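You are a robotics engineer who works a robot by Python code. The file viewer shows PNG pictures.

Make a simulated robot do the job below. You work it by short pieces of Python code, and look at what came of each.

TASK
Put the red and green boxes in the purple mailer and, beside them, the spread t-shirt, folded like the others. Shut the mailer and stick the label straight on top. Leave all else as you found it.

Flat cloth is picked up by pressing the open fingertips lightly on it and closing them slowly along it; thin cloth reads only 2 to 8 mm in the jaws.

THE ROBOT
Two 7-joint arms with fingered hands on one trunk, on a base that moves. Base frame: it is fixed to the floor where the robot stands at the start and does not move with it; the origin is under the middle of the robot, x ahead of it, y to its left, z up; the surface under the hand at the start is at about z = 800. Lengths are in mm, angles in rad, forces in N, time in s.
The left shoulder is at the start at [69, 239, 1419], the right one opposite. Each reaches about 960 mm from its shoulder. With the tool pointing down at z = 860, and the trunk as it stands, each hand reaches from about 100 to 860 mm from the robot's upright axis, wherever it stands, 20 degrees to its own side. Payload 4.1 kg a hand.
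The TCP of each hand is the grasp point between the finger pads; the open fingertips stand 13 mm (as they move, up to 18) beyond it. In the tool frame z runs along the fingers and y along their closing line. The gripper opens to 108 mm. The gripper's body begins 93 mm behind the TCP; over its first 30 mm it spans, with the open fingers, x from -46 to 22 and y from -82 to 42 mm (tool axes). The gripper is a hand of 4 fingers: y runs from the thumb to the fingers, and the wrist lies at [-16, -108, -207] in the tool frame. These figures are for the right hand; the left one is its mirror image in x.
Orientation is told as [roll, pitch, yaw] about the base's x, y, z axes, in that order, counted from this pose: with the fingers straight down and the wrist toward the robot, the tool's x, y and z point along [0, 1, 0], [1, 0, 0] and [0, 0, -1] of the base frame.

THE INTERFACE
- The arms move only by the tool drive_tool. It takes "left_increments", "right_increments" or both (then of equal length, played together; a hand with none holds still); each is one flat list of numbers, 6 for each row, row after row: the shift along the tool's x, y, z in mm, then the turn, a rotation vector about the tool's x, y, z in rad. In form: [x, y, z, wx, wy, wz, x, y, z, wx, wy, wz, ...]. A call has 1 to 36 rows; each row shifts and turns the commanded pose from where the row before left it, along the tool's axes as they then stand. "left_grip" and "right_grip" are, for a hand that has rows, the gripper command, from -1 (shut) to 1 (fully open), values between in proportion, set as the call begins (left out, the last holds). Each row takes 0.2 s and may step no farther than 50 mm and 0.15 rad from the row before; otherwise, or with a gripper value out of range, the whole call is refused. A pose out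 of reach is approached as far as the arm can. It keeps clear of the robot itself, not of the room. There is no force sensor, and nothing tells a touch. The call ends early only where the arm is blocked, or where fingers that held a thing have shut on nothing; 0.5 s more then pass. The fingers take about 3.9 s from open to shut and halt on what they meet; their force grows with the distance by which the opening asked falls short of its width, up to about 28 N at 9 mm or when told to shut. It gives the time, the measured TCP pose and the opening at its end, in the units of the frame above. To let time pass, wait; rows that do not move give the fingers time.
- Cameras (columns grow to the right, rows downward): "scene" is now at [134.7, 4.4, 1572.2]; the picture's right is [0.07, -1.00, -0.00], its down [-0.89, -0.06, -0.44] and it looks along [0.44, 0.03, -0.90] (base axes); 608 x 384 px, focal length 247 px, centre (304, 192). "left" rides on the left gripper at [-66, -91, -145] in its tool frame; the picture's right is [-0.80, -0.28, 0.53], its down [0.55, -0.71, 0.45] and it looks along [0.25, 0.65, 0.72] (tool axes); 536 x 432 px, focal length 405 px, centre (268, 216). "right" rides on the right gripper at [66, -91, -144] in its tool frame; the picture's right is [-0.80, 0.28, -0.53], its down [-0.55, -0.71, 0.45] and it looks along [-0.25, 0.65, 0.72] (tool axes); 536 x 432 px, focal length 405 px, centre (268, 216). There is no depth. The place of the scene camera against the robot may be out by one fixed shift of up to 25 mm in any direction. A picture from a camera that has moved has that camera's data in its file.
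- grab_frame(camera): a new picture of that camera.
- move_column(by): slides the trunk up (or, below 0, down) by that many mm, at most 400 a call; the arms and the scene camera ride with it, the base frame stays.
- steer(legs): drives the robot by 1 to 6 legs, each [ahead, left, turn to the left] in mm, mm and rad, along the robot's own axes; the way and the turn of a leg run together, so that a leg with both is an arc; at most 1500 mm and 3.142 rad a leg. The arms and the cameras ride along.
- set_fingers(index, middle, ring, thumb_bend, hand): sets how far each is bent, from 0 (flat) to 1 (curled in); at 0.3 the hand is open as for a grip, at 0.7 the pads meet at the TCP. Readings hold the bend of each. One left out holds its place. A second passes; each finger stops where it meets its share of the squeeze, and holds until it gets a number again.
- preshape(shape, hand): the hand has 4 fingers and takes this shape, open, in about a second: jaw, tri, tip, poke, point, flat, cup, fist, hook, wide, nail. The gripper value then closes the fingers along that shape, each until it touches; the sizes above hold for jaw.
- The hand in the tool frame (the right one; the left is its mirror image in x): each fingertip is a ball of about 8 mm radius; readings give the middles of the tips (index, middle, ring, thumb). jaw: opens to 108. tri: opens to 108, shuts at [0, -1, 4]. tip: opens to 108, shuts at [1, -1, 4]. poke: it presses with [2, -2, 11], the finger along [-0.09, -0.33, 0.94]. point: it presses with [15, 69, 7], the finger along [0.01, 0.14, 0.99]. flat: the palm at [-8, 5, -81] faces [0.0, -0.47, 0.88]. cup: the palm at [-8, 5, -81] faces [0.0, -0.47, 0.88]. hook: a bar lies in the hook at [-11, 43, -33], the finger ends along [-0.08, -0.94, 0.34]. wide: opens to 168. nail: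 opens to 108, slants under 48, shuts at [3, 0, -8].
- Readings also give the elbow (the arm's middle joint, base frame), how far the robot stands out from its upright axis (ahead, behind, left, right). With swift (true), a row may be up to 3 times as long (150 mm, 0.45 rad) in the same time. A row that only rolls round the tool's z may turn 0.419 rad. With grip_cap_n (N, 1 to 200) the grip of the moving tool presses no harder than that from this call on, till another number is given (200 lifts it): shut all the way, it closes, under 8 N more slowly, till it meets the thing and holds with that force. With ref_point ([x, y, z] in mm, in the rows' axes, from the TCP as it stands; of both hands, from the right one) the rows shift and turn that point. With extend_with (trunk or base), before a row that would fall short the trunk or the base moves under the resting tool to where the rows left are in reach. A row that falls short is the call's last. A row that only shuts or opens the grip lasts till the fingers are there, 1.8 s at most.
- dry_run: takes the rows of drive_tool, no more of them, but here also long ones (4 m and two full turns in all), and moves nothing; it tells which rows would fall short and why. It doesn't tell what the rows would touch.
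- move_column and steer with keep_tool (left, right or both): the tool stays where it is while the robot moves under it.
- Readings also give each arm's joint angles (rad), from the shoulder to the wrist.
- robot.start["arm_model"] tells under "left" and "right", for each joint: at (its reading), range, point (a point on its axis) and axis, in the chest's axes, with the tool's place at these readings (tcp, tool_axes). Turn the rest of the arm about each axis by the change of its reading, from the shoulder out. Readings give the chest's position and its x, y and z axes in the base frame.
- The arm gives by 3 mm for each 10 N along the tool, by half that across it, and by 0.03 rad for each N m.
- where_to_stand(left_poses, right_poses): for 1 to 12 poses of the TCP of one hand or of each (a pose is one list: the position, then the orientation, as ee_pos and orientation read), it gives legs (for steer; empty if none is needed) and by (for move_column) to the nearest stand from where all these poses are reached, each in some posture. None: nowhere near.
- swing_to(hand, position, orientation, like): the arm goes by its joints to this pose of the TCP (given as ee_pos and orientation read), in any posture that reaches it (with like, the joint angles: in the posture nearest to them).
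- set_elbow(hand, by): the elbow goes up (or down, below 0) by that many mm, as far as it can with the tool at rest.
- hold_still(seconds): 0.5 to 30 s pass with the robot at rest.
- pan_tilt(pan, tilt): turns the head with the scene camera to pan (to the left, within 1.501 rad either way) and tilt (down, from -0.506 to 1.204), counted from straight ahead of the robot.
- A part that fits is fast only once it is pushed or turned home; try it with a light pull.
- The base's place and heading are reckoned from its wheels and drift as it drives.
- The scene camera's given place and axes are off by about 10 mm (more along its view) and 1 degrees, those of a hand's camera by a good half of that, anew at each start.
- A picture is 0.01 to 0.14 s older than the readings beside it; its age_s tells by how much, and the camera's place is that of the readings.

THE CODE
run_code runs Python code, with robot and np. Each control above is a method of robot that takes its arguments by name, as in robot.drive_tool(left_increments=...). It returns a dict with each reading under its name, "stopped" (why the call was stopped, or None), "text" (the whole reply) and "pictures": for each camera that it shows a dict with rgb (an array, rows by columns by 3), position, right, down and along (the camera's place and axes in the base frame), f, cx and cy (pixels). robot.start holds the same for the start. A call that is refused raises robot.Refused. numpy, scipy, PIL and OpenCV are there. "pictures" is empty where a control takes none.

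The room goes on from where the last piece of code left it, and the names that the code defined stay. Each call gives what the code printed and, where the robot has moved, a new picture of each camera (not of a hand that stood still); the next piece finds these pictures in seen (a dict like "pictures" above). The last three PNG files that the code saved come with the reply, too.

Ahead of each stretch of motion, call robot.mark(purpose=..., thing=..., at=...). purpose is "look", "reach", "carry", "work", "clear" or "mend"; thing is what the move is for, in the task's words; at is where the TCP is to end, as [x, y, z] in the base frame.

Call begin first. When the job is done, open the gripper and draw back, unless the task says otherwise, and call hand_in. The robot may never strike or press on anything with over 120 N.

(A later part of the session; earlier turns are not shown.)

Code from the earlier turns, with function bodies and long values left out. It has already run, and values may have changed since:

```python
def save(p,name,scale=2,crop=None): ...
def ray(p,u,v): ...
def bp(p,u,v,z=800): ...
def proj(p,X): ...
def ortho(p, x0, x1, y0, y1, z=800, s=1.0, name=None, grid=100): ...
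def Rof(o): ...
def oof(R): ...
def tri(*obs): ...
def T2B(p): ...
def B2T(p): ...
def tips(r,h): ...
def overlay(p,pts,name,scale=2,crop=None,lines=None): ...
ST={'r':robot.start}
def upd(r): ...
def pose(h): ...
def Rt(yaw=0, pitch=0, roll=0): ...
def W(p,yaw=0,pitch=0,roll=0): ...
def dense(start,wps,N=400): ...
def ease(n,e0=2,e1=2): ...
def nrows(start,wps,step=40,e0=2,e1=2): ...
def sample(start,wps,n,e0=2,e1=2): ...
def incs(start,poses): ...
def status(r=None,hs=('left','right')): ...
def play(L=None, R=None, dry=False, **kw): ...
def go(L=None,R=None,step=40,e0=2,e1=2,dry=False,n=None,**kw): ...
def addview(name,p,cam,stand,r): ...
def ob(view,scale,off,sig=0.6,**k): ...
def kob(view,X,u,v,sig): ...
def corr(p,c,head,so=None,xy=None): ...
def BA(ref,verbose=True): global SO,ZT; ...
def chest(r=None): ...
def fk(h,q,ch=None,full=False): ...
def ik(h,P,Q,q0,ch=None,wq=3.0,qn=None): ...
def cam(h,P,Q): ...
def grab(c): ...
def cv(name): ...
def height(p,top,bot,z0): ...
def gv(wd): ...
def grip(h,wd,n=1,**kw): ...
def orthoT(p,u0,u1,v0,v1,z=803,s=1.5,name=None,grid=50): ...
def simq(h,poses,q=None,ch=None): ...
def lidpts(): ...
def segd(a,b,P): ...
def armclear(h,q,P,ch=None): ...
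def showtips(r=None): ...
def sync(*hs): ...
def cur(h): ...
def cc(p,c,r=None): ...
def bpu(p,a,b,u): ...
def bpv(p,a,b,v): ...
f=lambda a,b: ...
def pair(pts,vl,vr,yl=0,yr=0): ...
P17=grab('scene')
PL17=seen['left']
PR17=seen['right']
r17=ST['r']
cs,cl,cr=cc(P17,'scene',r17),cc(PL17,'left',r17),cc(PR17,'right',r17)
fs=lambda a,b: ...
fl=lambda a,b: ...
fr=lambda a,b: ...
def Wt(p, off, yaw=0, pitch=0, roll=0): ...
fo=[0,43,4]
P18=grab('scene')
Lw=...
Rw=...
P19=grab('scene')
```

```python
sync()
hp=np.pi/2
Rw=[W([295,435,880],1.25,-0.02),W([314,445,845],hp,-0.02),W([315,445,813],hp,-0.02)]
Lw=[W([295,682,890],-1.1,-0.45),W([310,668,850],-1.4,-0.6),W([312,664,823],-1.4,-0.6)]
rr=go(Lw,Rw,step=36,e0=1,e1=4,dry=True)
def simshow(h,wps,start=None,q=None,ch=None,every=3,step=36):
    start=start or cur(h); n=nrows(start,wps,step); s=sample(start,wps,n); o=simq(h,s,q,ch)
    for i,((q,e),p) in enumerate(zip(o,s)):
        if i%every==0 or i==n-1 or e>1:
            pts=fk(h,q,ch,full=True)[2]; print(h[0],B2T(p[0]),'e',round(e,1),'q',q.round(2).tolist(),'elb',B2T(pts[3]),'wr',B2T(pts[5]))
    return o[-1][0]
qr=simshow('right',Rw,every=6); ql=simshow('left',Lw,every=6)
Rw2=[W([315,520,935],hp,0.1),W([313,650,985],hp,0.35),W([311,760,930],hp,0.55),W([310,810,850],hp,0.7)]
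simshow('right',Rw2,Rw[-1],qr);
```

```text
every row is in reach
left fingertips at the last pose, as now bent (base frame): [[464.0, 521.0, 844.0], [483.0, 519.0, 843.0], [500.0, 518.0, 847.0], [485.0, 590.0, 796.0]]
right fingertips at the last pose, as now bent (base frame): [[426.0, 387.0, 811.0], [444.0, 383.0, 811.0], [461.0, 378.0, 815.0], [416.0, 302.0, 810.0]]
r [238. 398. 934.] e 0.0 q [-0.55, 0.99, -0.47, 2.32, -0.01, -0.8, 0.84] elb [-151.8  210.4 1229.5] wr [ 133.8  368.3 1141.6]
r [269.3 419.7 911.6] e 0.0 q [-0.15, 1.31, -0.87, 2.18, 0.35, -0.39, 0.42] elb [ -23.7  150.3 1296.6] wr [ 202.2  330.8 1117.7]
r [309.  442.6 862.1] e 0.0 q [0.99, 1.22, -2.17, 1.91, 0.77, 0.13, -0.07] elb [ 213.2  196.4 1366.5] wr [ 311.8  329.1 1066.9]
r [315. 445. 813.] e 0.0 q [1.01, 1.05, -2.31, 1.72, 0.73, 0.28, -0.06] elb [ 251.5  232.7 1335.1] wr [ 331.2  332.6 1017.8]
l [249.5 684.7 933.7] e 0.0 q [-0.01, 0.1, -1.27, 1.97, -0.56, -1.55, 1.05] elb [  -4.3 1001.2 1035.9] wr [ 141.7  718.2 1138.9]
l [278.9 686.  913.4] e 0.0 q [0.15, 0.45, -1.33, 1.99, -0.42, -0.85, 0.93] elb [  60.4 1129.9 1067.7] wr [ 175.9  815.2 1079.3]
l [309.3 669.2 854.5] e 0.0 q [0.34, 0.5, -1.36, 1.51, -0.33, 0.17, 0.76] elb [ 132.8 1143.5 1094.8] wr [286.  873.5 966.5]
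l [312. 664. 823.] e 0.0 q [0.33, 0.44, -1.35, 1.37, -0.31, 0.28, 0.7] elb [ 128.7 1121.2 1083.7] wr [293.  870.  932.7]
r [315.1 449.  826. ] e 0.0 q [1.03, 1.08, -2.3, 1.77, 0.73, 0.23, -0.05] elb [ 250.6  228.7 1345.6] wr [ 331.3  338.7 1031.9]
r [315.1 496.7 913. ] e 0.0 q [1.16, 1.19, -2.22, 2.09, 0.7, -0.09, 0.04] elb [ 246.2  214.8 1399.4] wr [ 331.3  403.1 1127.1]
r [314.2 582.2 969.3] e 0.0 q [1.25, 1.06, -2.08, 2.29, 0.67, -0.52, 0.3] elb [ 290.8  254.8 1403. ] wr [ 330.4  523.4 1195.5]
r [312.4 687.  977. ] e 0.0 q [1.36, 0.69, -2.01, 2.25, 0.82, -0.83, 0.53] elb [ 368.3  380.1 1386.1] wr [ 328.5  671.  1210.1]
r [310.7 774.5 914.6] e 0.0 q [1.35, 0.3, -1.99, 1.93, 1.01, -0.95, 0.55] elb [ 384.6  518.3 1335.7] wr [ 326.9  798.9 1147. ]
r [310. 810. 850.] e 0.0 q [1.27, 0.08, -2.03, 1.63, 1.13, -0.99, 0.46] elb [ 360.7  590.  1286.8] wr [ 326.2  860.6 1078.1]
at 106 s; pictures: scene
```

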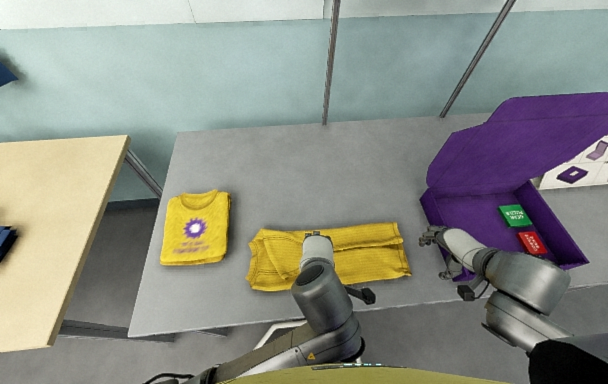

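```python
robot.mark(purpose="reach",thing="spread t-shirt",at=Rw[-1][0].tolist())
r=go(Lw[:2],Rw[:2],step=36,e0=1,e1=2,left_grip=-1,right_grip=gv(50)); status(); showtips()
if r['left_gripper_width']<6 and not r['stopped']:
    r=go(Lw[2:],Rw[2:],n=4,e0=0,e1=3); status(); showtips()
```

```text
t 108.8 stopped None base [129.2, 751.8, -0.268] chest z 1419.0
left T [309.6 667.7 850.2] rpy [-0.005, -0.599, -1.399] w 0.0 elb [ 134.9 1143.4 1093. ] q [0.342, 0.499, -1.361, 1.496, -0.346, 0.206, 0.766]
right T [314.9 444.4 845.7] rpy [-0.007, -0.019, 1.572] w 50.8 elb [ 254.2  225.  1370. ] q [1.103, 1.117, -2.351, 1.859, 0.873, 0.229, -0.201]
left tips [[298.4, 661.7, 848.8], [319.8, 666.0, 848.2], [336.9, 669.5, 852.1], [307.1, 669.0, 847.4]] tool [[-12.1, 2.5, 3.5], [9.8, 1.7, 3.5], [27.2, 3.5, -0.1], [-2.3, -3.0, 1.3]]
right tips [[307.1, 477.4, 842.5], [324.6, 477.5, 842.3], [342.8, 477.3, 846.4], [318.2, 411.8, 842.6]] tool [[7.8, 33.0, 3.8], [-9.7, 33.0, 4.1], [-28.0, 32.9, 0.1], [-3.3, -32.6, 2.5]]
t 110.1 stopped None base [129.2, 751.8, -0.268] chest z 1419.1
left T [310.9 664.4 822.7] rpy [-0.005, -0.599, -1.397] w 0.0 elb [ 127.6 1124.8 1082. ] q [0.319, 0.445, -1.344, 1.384, -0.332, 0.267, 0.716]
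right T [315.8 445.6 814.9] rpy [-0.003, -0.023, 1.572] w 51.1 elb [ 259.2  236.7 1342. ] q [1.045, 1.051, -2.339, 1.759, 0.876, 0.271, -0.194]
left tips [[300.4, 658.3, 820.2], [320.9, 663.3, 820.0], [337.5, 668.0, 823.1], [308.6, 666.4, 818.3]] tool [[-11.4, 2.0, 4.5], [9.6, 0.8, 3.8], [26.8, 1.1, 0.1], [-2.0, -4.4, 2.3]]
right tips [[308.0, 478.6, 811.8], [325.5, 478.7, 811.6], [343.8, 478.5, 815.6], [319.1, 413.0, 811.7]] tool [[7.8, 33.0, 3.8], [-9.7, 33.0, 4.1], [-28.0, 32.9, 0.1], [-3.3, -32.6, 2.5]]
at 110 s; pictures: scene, right, left
```

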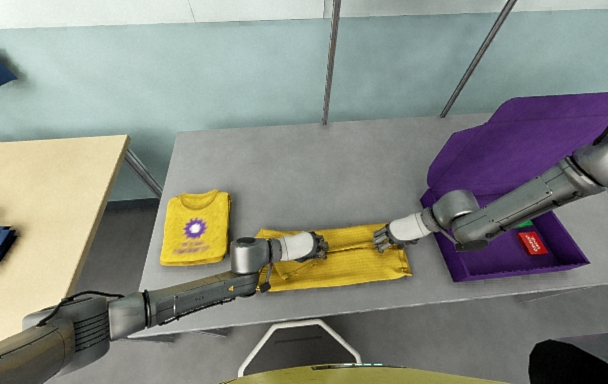

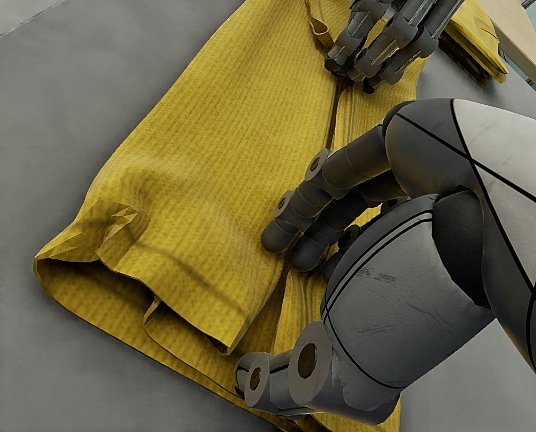

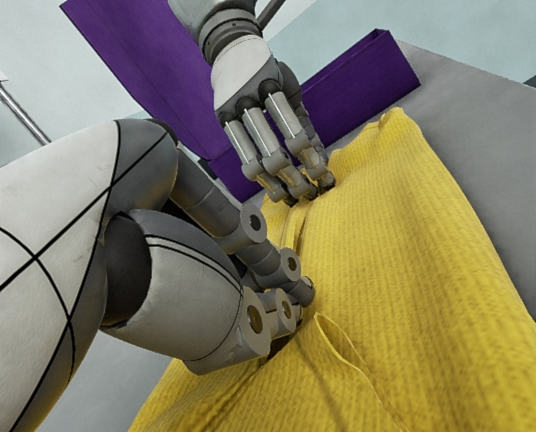

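```python
n=10
Ls=sample(cur('left'),[W([311,662,815.5],-1.4,-0.6)],3,0,1)
Rs=sample(cur('right'),[W([315,467,812],hp,-0.02)],n,0,0)
r=play(Ls,Rs,right_grip=-1); status(); showtips()
if r['right_gripper_width']>4:
    r=grip('right',0); status(); showtips()
```

```text
t 114.7 stopped None base [129.2, 751.8, -0.268] chest z 1419.0
left T [310.6 662.3 815.7] rpy [-0.005, -0.599, -1.397] w 0.0 elb [ 126.  1119.2 1079. ] q [0.314, 0.429, -1.34, 1.354, -0.328, 0.281, 0.702]
right T [316.3 467.  816. ] rpy [-0.005, -0.019, 1.57] w 0.0 elb [ 255.4  235.7 1335. ] q [1.014, 1.051, -2.26, 1.796, 0.887, 0.188, -0.209]
left tips [[301.7, 654.7, 813.9], [320.4, 671.7, 812.0], [337.0, 667.5, 815.0], [308.1, 661.0, 815.2]] tool [[-10.0, 3.9, 4.9], [11.3, -8.3, -1.2], [26.9, -0.8, 0.2], [-2.7, 0.5, 0.9]]
right tips [[306.5, 470.5, 811.0], [326.4, 471.7, 811.9], [343.8, 467.5, 815.6], [316.0, 455.5, 811.7]] tool [[9.8, 3.4, 5.0], [-10.1, 4.6, 4.2], [-27.5, 0.5, 0.5], [0.3, -11.6, 4.1]]
at 115 s; pictures: scene, right, left
```

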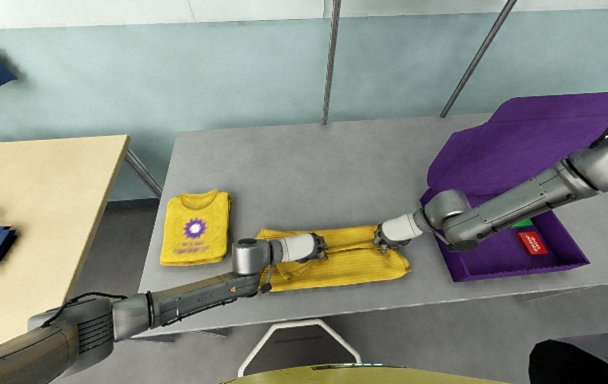

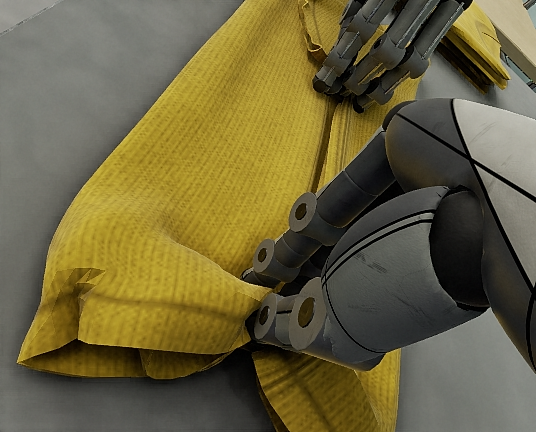

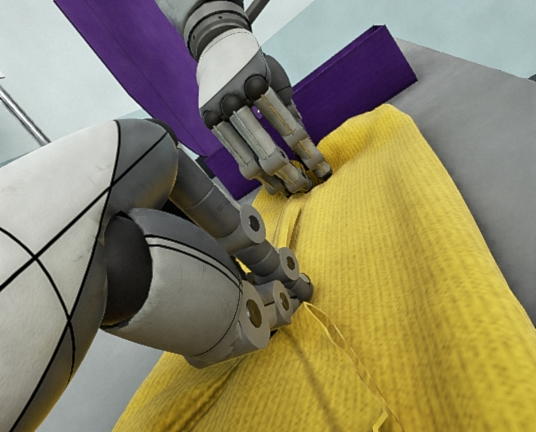

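```python
robot.mark(purpose="work",thing="spread t-shirt",at=T2B([310,810,850]).tolist())
Rw=[W([315,474,850],hp,0.02),W([315,498,897],hp,0.08),W([314,562,956],hp,0.2),W([313,625,976],hp,0.32)]
r=go(None,Rw,step=24,e0=2,e1=1); status()
P20=grab('scene'); save(P20,'s0.png',6,(225,160,455,310))
```

```text
t 117.9 stopped None base [129.2, 751.8, -0.268] chest z 1419.3
left T [310.4 662.4 815.8] rpy [-0.005, -0.599, -1.397] w 0.0 elb [ 124.8 1119.9 1080. ] q [0.312, 0.429, -1.34, 1.356, -0.33, 0.281, 0.7]
right T [312.9 624.5 977.8] rpy [0.0, 0.319, 1.575] w 0.0 elb [ 312.4  284.6 1368. ] q [1.185, 0.946, -1.906, 2.335, 0.757, -0.799, 0.316]
at 118 s; pictures: scene, right, s0.png
```

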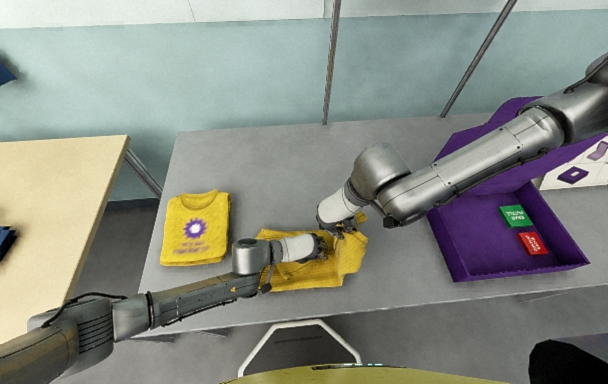

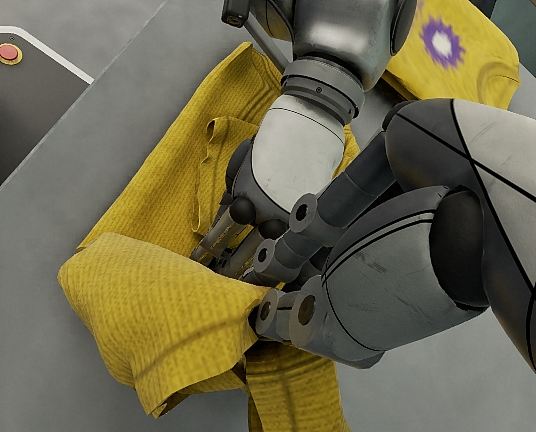

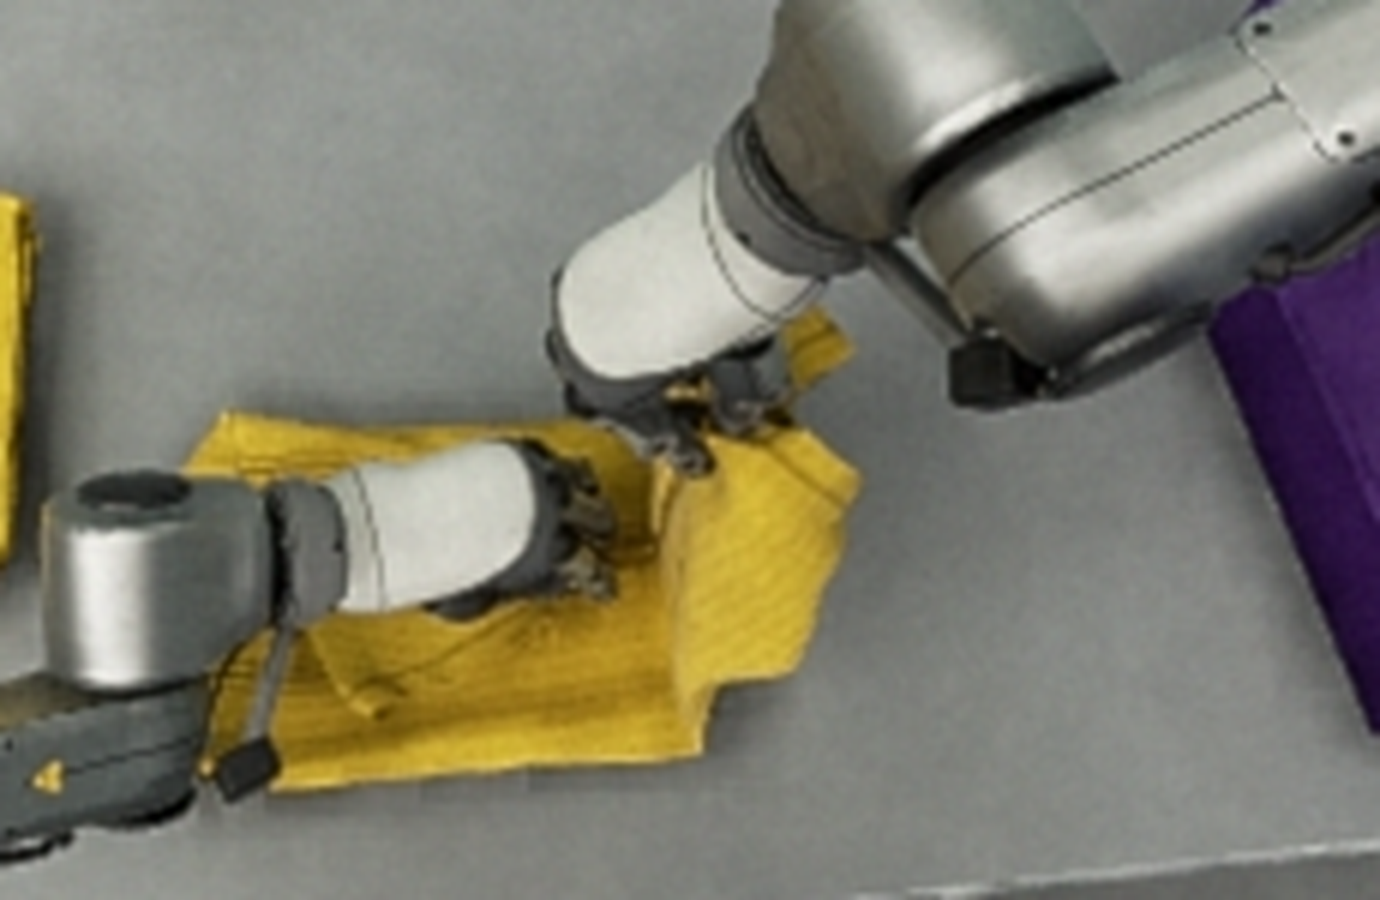

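```python
PL20=grab('left'); PR20=seen['right']; r20=ST['r']
save(PL20,'s1.png',2)
orthoT(cc(P20,'scene'),150,500,400,980,808,2,'s0.png');
cs,cr=cc(P20,'scene'),cc(PR20,'right')
for n,o in dict(corner=((cs,800/6+225,672/6+160),(cr,58,275)),hemN=((cs,860/6+225,480/6+160),(cr,155,418)),kink=((cs,703/6+225,755/6+160),(cr,76,248))).items():
    X,e=tri(*o); print(n,B2T(X),e)
```

```text
corner [227.7 592.1 917.7] [0.6, 3.6]
hemN [292.6 561.3 964.1] [0.7, 4.2]
kink [218.9 619.7 813.3] [0.4, 1.7]
at 118 s; pictures: s1.png, s0.png
```

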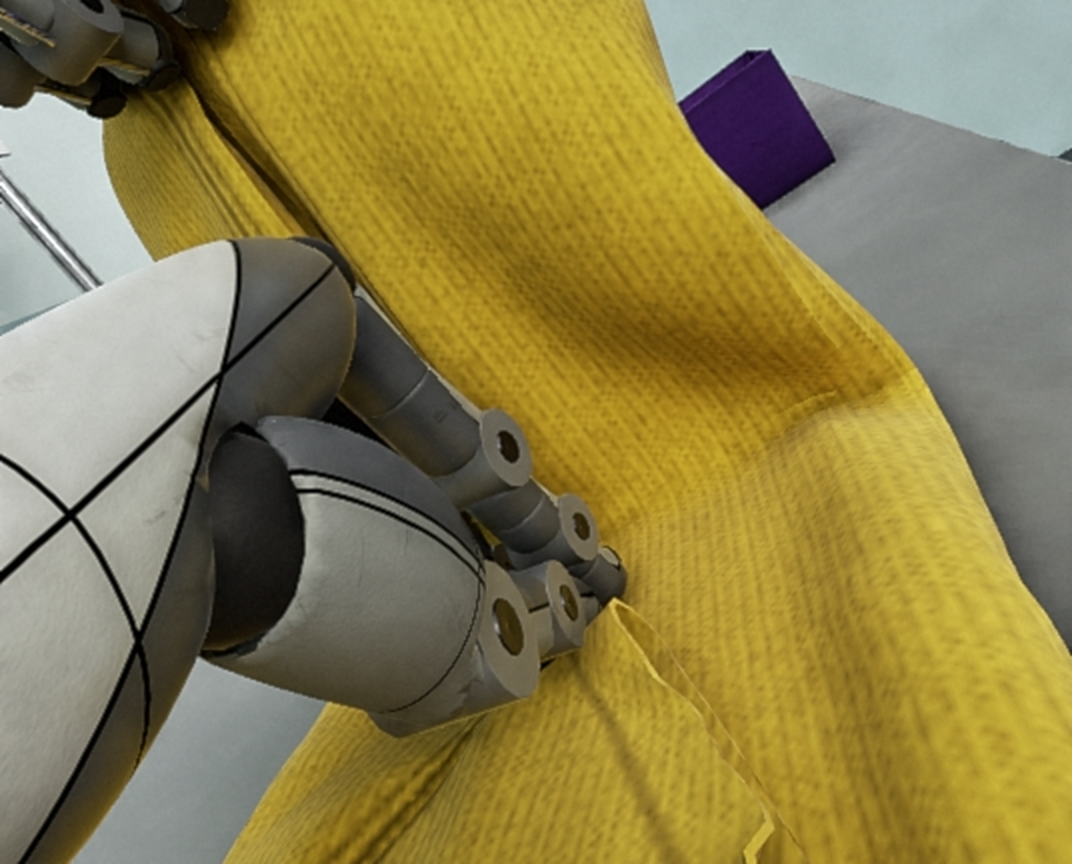

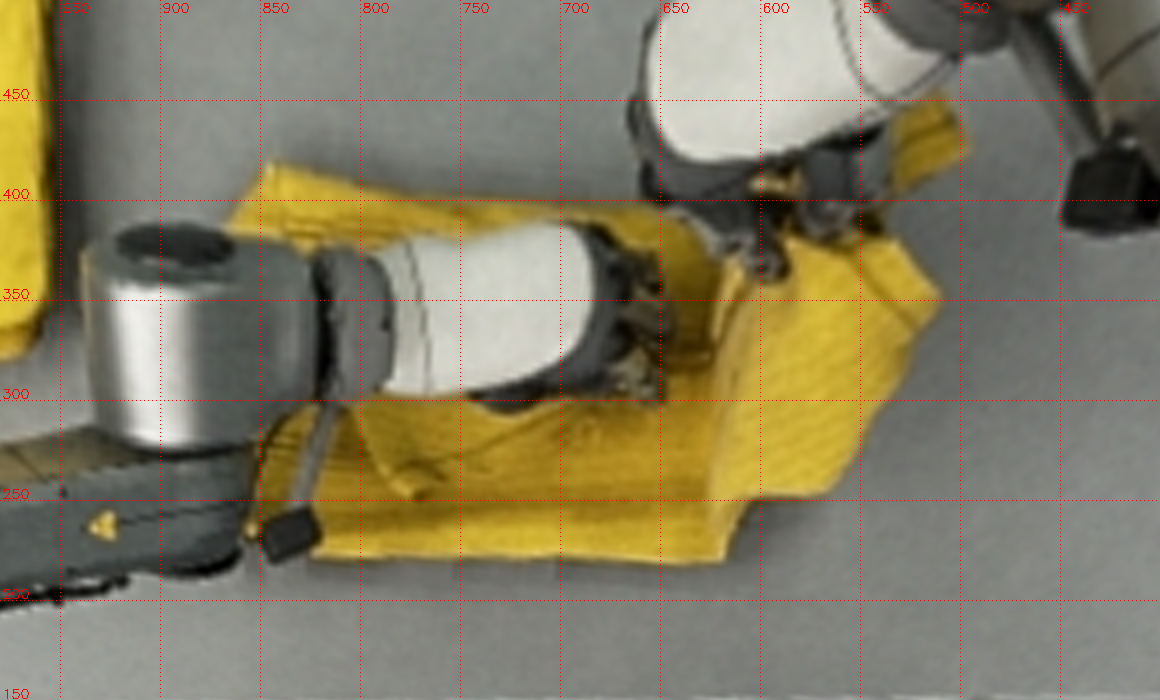

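```python
r=go(None,[W([312,682,978],hp,0.42)],step=22,e0=1,e1=1,right_grip=-1)
r=grip('left',14)
Ls=sample(cur('left'),[W([311,688,838],-1.4,-0.6),W([305,800,868],-1.35,-0.55),W([285,940,925],-1.1,-0.45),W([270,1010,985],-0.8,-0.3)],15,2,2)
Rs=[cur('right')]*5+sample(cur('right'),[W([311,765,932],hp,0.56),W([310,806,872],hp,0.68)],10,2,2)
r=play(Ls,Rs); status()
P21=grab('scene'); orthoT(cc(P21,'scene'),150,500,500,1000,815,2.5,'s0.png');
```

```text
t 126.0 stopped None base [129.2, 751.8, -0.268] chest z 1419.3
left T [ 269.2 1010.   984.9] rpy [0.0, -0.302, -0.802] w 15.1 elb [ -54.7 1352.4 1290. ] q [-0.272, 1.278, -0.801, 2.267, -0.274, -0.199, 0.918]
right T [309.7 805.6 873.8] rpy [-0.002, 0.681, 1.574] w 0.0 elb [ 363.7  553.  1273. ] q [1.208, 0.173, -1.911, 1.738, 1.038, -1.119, 0.442]
at 126 s; pictures: scene, right, left, s0.png
```

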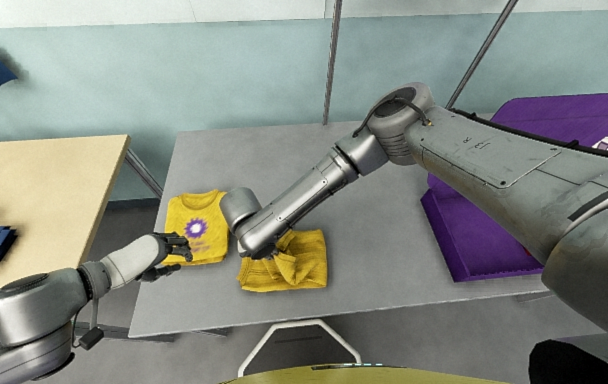

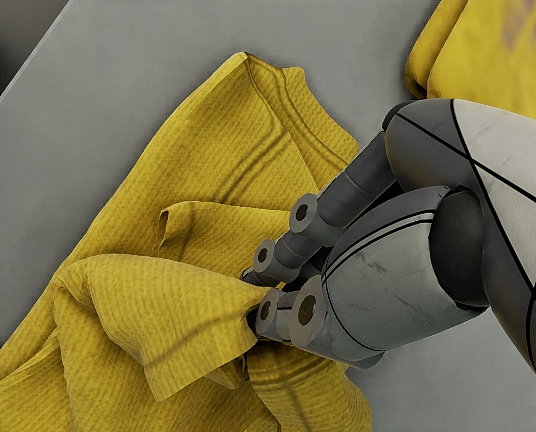

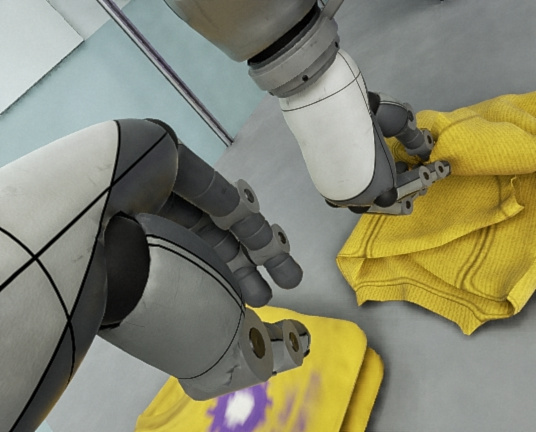

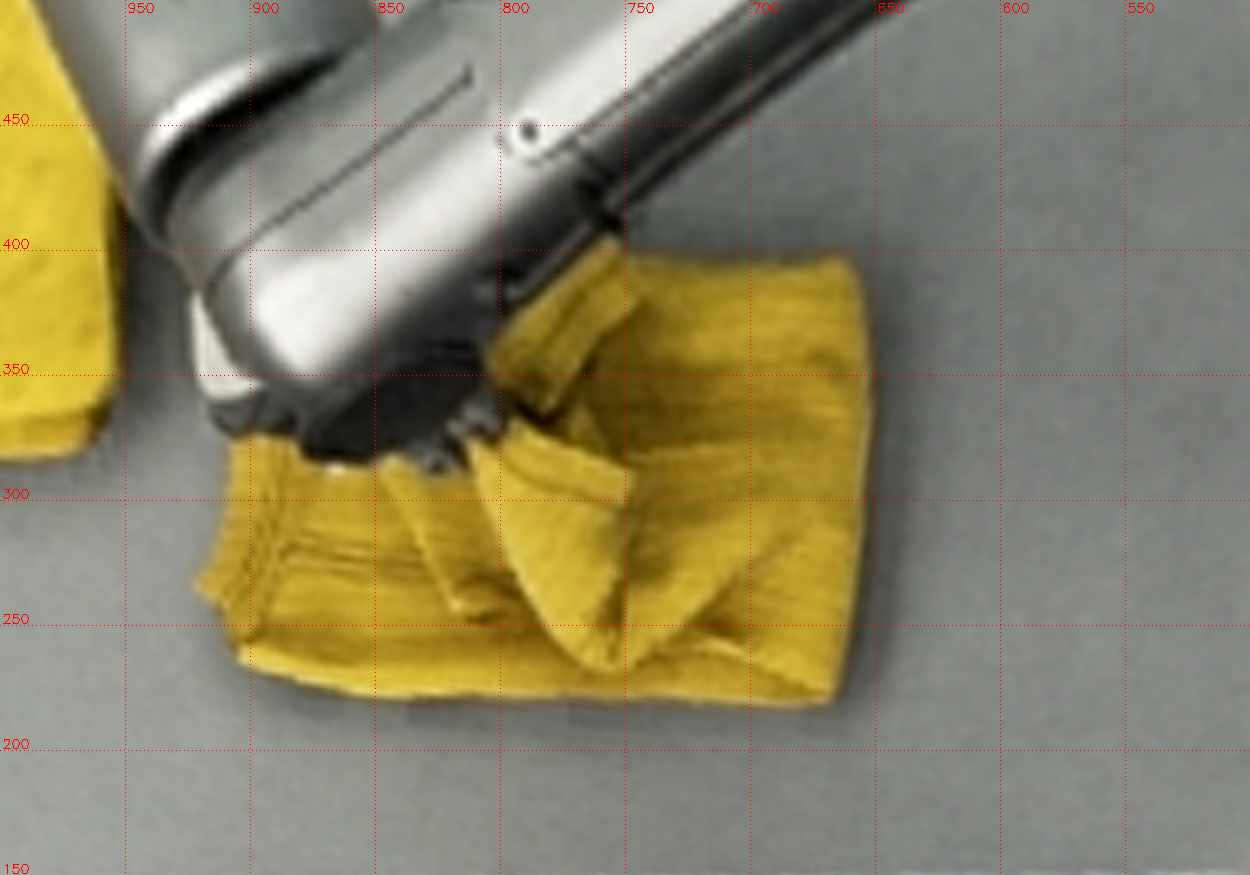

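```python
r=go(None,[W([310,813,842],hp,0.68)],n=3,e0=1,e1=1)
robot.mark(purpose="clear",thing="spread t-shirt",at=T2B([310,700,940]).tolist())
r=grip('right',30)
r=go(None,[W([310,842,852],hp,0.5),W([312,850,895],hp,0.3),W([315,770,945],1.45,0.05),W([320,640,935],1.3,-0.2)],step=28,e0=2,e1=2); status()
P22=grab('scene'); PR22=grab('right'); PL22=grab('left'); r22=ST['r']; orthoT(cc(P22,'scene'),150,500,550,1000,820,3,'s0.png'); save(PL22,'s1.png',4,(280,40,536,360)); save(PR22,'s2.png',3)
```

```text
t 132.5 stopped None base [129.2, 751.8, -0.268] chest z 1419.7
left T [ 269.2 1009.3  985.1] rpy [-0.0, -0.3, -0.802] w 15.1 elb [ -54.7 1352.4 1291. ] q [-0.272, 1.278, -0.799, 2.262, -0.272, -0.194, 0.918]
right T [319.7 639.3 935.6] rpy [-0.007, -0.202, 1.303] w 30.2 elb [ 176.5  209.7 1266. ] q [0.609, 1.08, -1.574, 2.143, 0.244, -0.279, 0.485]
at 133 s; pictures: scene, right, s0.png, s1.png, s2.png
```

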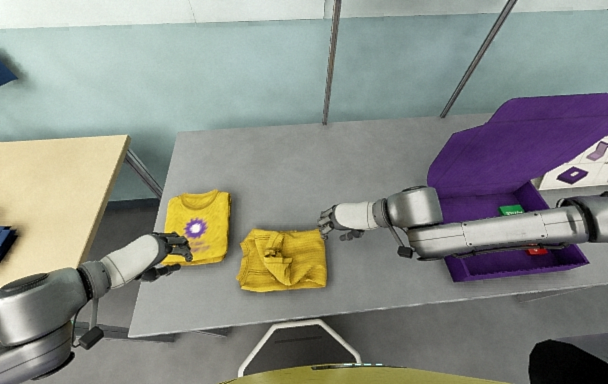

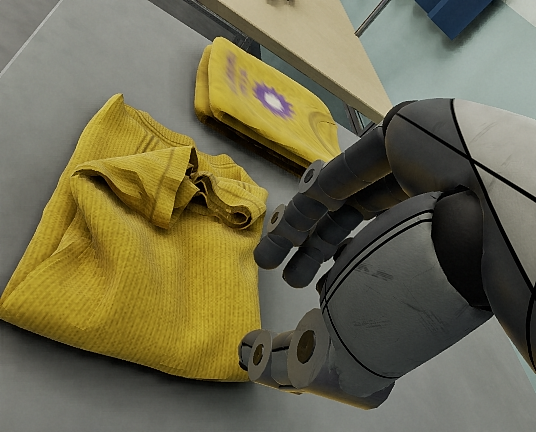

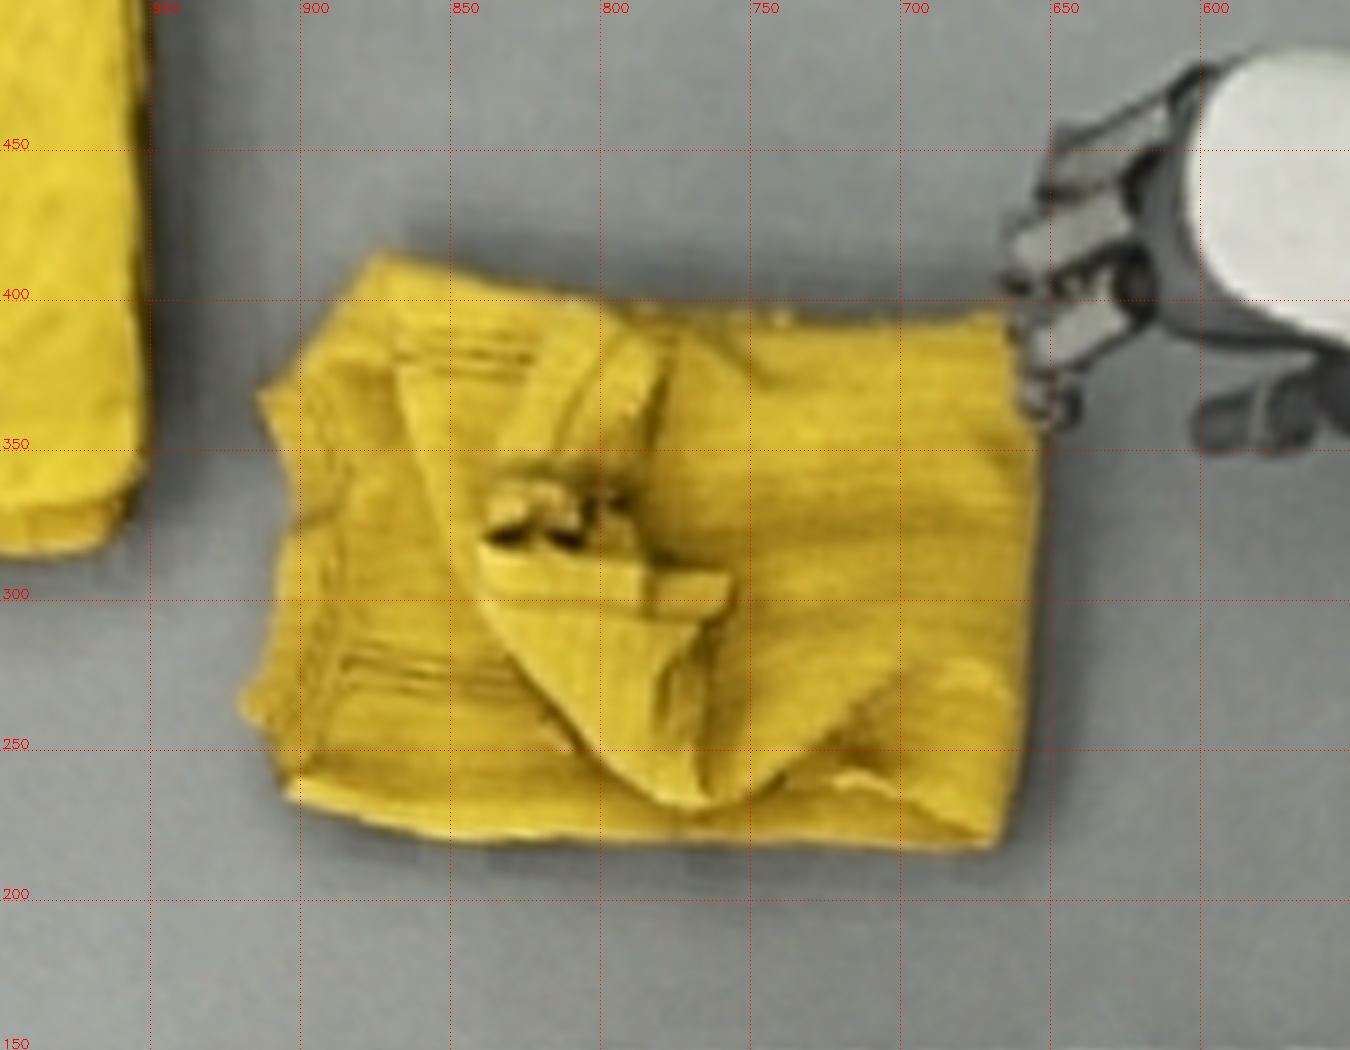

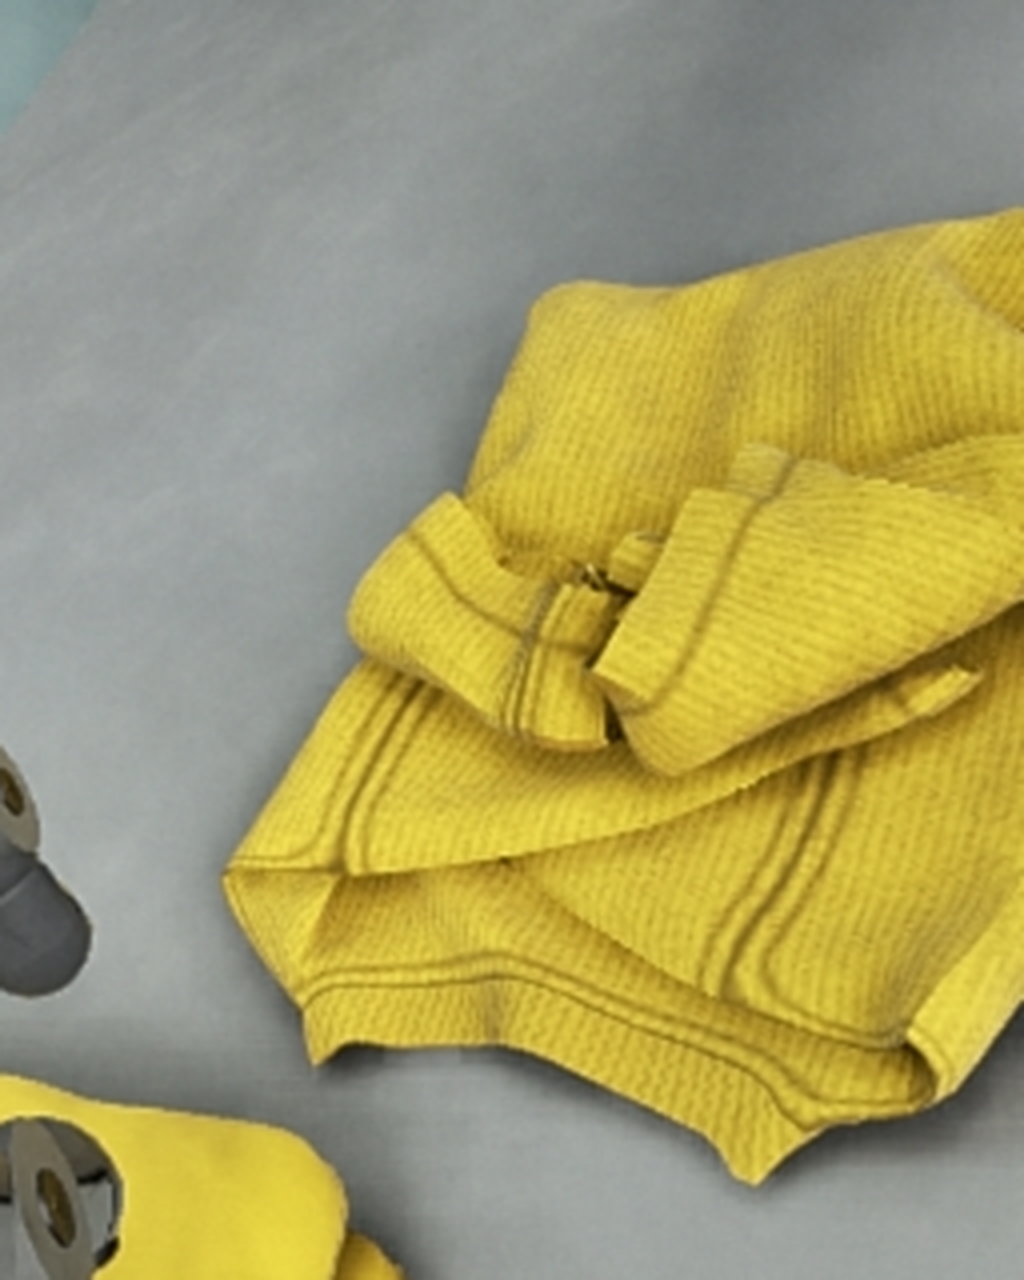

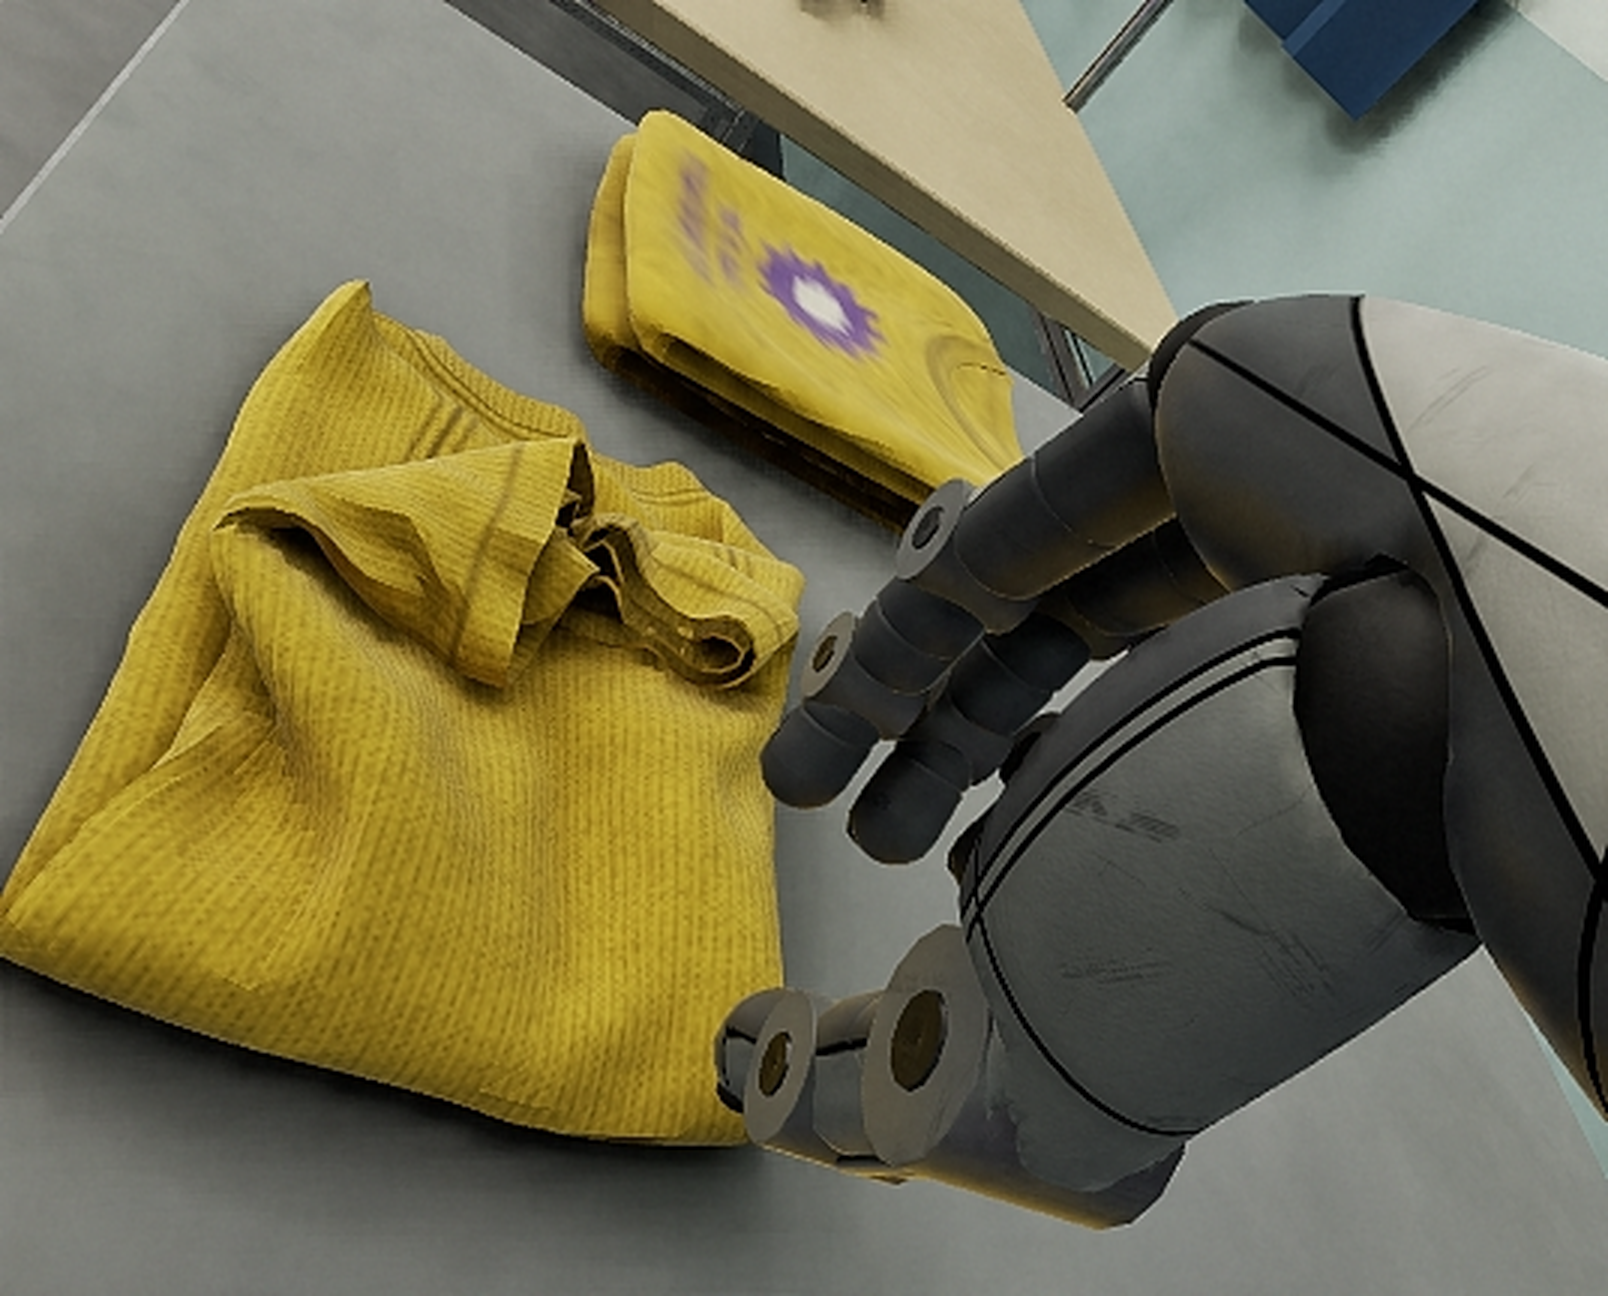

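```python
cs,cl,cr=cc(P22,'scene',r22),cc(PL22,'left',r22),cc(PR22,'right',r22)
def fs(u,v,z=820):
    a,b=proj(cs,T2B([u,v,z]))[0]; return (cs,a,b)
fl=lambda a,b:(cl,a/4+280,b/4+40); fr=lambda a,b:(cr,a/3,b/3)
for n,o in dict(eartip=(fr(502,685),fl(742,447),fs(309,757)),flapc=(fr(578,438),fl(592,668),fs(318,839)),flapk=(fr(553,525),fl(692,490),fs(311,786)),crease=(fr(220,520),fs(232,765)),farc=(fr(735,685),fl(450,492),fs(388,778)),farb=(fr(798,625),fl(350,620)),shN=(fr(363,281),fl(912,1022),fs(235,905)),colF=(fr(680,462),fl(318,1066),fs(367,914)),shF=(fr(803,572),fl(224,877),fs(416,872)),foldN=(fr(0,945),fs(218,668)),foldF=(fr(780,1140),fl(545,292),fs(394,668)),ridge=(fr(335,880),fl(940,265),fs(275,702))).items():
    X,e=tri(*o); print(n,B2T(X),e)
```

```text
eartip [304.  753.9 834.5] [4.1, 2.7, 1.0]
flapc [307.5 835.9 852.4] [1.2, 1.9, 0.3]
flapk [299.7 786.1 857. ] [2.1, 1.5, 0.7]
crease [228.7 764.8 835.9] [0.3, 0.1]
farc [370.  773.8 849.6] [7.8, 3.0, 1.9]
farb [389.3 809.3 845.1] [0.0, 0.0]
shN [237.7 901.5 825.1] [3.0, 4.6, 1.8]
colF [370.6 918.5 806.2] [2.3, 1.2, 0.8]
shF [416.7 874.  817. ] [1.2, 0.9, 0.5]
foldN [222.3 667.  806.8] [3.7, 0.6]
foldF [391.7 661.9 826.1] [8.5, 3.5, 2.1]
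ridge [274.7 694.3 828.7] [10.1, 5.1, 2.9]
at 133 s; pictures: none, as the robot has not moved
```

```python
sync()
robot.mark(purpose="mend",thing="spread t-shirt",at=T2B([228,862,826]).tolist())
to=[-1,-15,4]; fo2=[9,61,4]
Rw=[Wt([345,670,865],to,1.4,-0.5),Wt([347,680,817],to,1.4,-0.55)]
Lw=[Wt([305,800,925],fo2,-0.98,0.05),Wt([314,738,875],fo2,-0.98,0.12),Wt([314,735,829],fo2,-0.98,0.12)]
rr=go(Lw,Rw,step=30,dry=True)
r=go(Lw,Rw,step=26,e0=2,e1=3,left_grip=1,right_grip=gv(14)); status(); showtips()
P23=grab('scene'); orthoT(cc(P23,'scene'),150,500,550,1000,820,3,'s0.png');
```

```text
every row is in reach
left fingertips at the last pose, as now bent (base frame): [[468.0, 664.0, 835.0], [486.0, 669.0, 835.0], [502.0, 674.0, 839.0], [467.0, 695.0, 839.0]]
right fingertips at the last pose, as now bent (base frame): [[520.0, 596.0, 836.0], [538.0, 589.0, 838.0], [553.0, 579.0, 841.0], [512.0, 556.0, 814.0]]
t 136.6 stopped None base [129.2, 751.8, -0.268] chest z 1419.3
left T [274.1 780.8 840. ] rpy [0.002, 0.119, -0.98] w 105.5 elb [ 163.5 1182.5 1128. ] q [0.443, 0.627, -1.524, 1.997, 0.105, -0.96, 0.733]
right T [347.3 690.  828.8] rpy [0.005, -0.553, 1.401] w 13.7 elb [ 176.4  281.2 1171. ] q [0.503, 0.785, -1.576, 1.548, 0.291, 0.379, 0.295]
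left tips [[299.8, 726.2, 828.6], [315.8, 736.6, 827.6], [331.4, 745.1, 831.8], [245.8, 835.3, 845.1]] tool [[-9.1, 60.6, 4.2], [10.0, 61.0, 5.2], [27.7, 62.1, 0.9], [6.9, -61.2, 2.2]]
right tips [[342.0, 705.9, 832.0], [359.6, 703.6, 833.2], [375.8, 698.8, 836.1], [344.9, 679.0, 818.2]] tool [[7.9, 14.2, 5.1], [-9.8, 15.5, 4.3], [-26.6, 15.3, 0.7], [0.5, -15.2, 3.1]]
at 137 s; pictures: scene, right, left, s0.png
```

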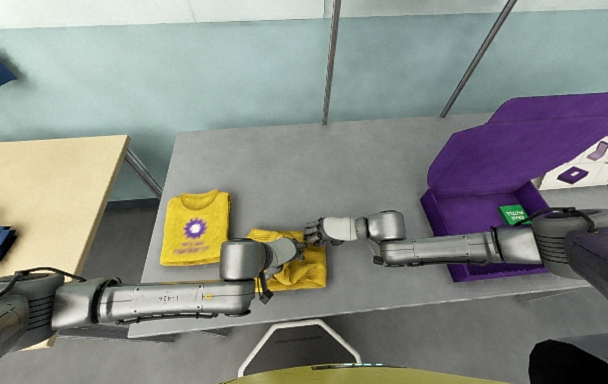

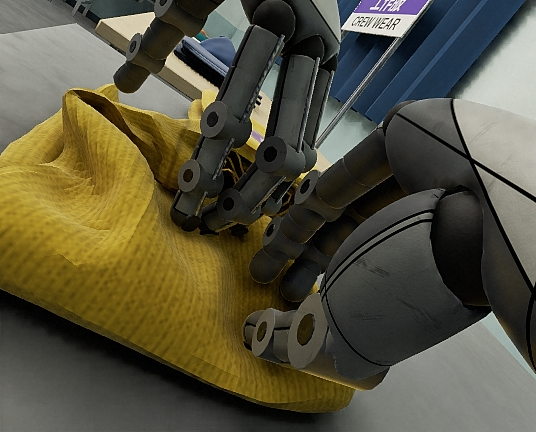

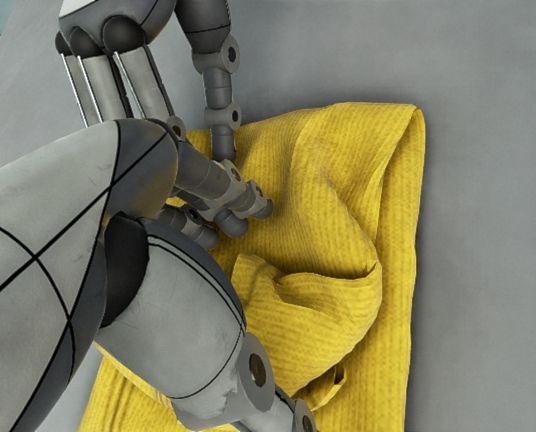

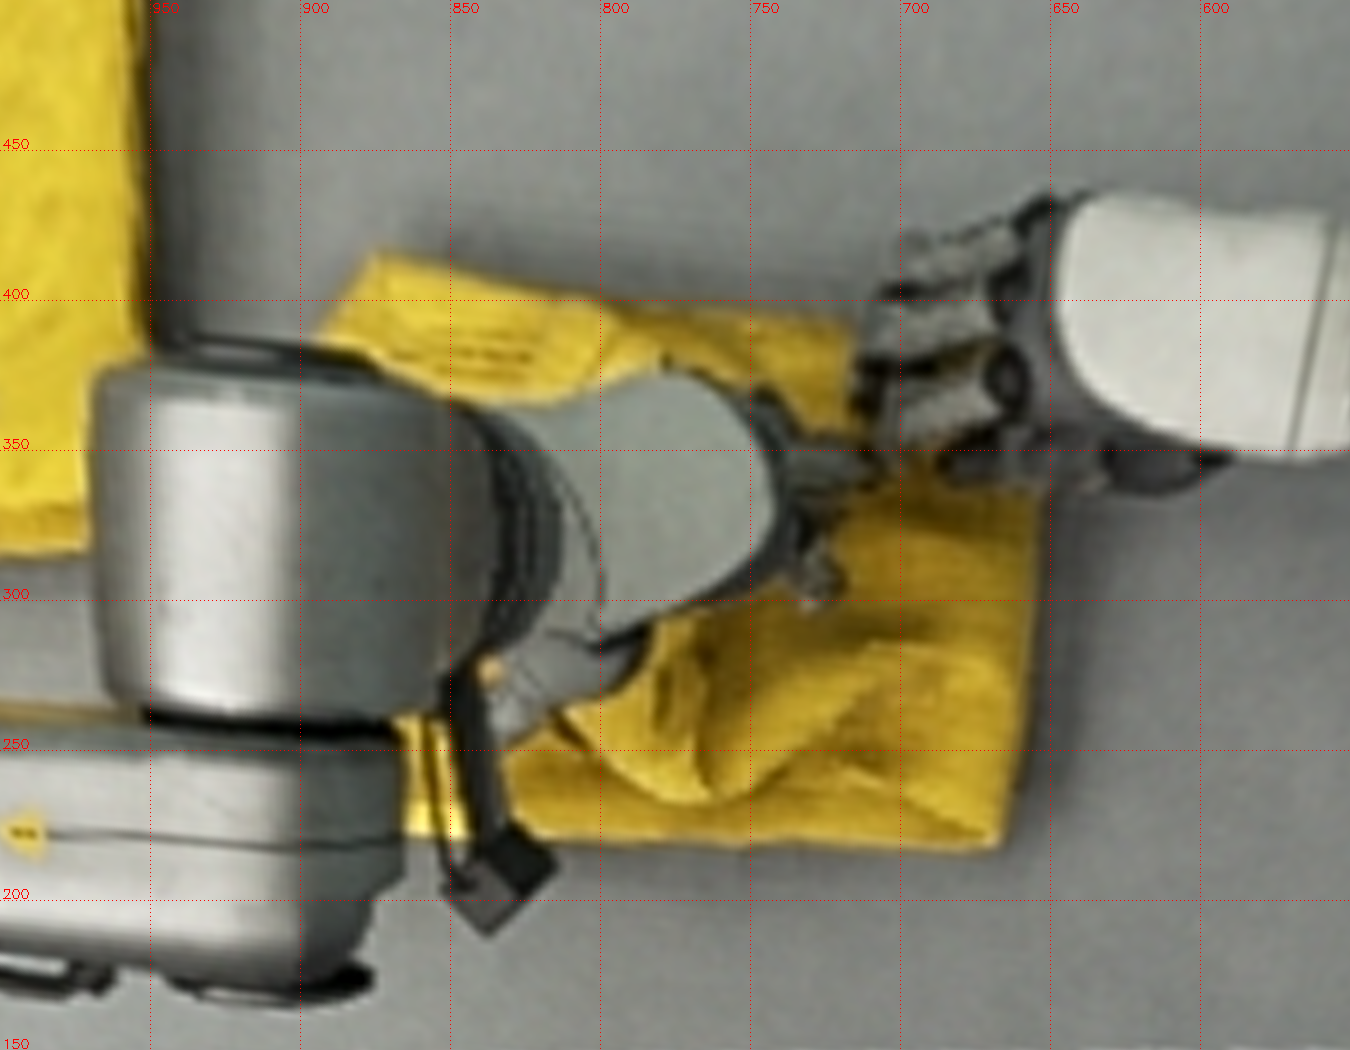

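```python
Lw=[Wt([290,772,826],fo2,-0.98,0.12),Wt([262,812,826],fo2,-0.98,0.12)]
n=8
r=play(sample(cur('left'),Lw,n,1,0),sample(cur('right'),[Wt([347,680,814],to,1.4,-0.55)],2,0,0)); status()
P24=grab('scene'); orthoT(cc(P24,'scene'),150,500,550,1000,820,3,'s0.png');
```

```text
t 138.7 stopped None base [129.2, 751.8, -0.268] chest z 1419.4
left T [221.3 857.8 837.6] rpy [0.002, 0.119, -0.98] w 105.5 elb [ 102.7 1248.6 1152. ] q [0.297, 0.824, -1.524, 2.11, -0.026, -0.871, 0.723]
right T [347.8 691.3 827.1] rpy [0.005, -0.553, 1.401] w 14.0 elb [ 176.8  283.4 1170. ] q [0.504, 0.78, -1.578, 1.538, 0.293, 0.384, 0.295]
at 139 s; pictures: scene, left, s0.png
```

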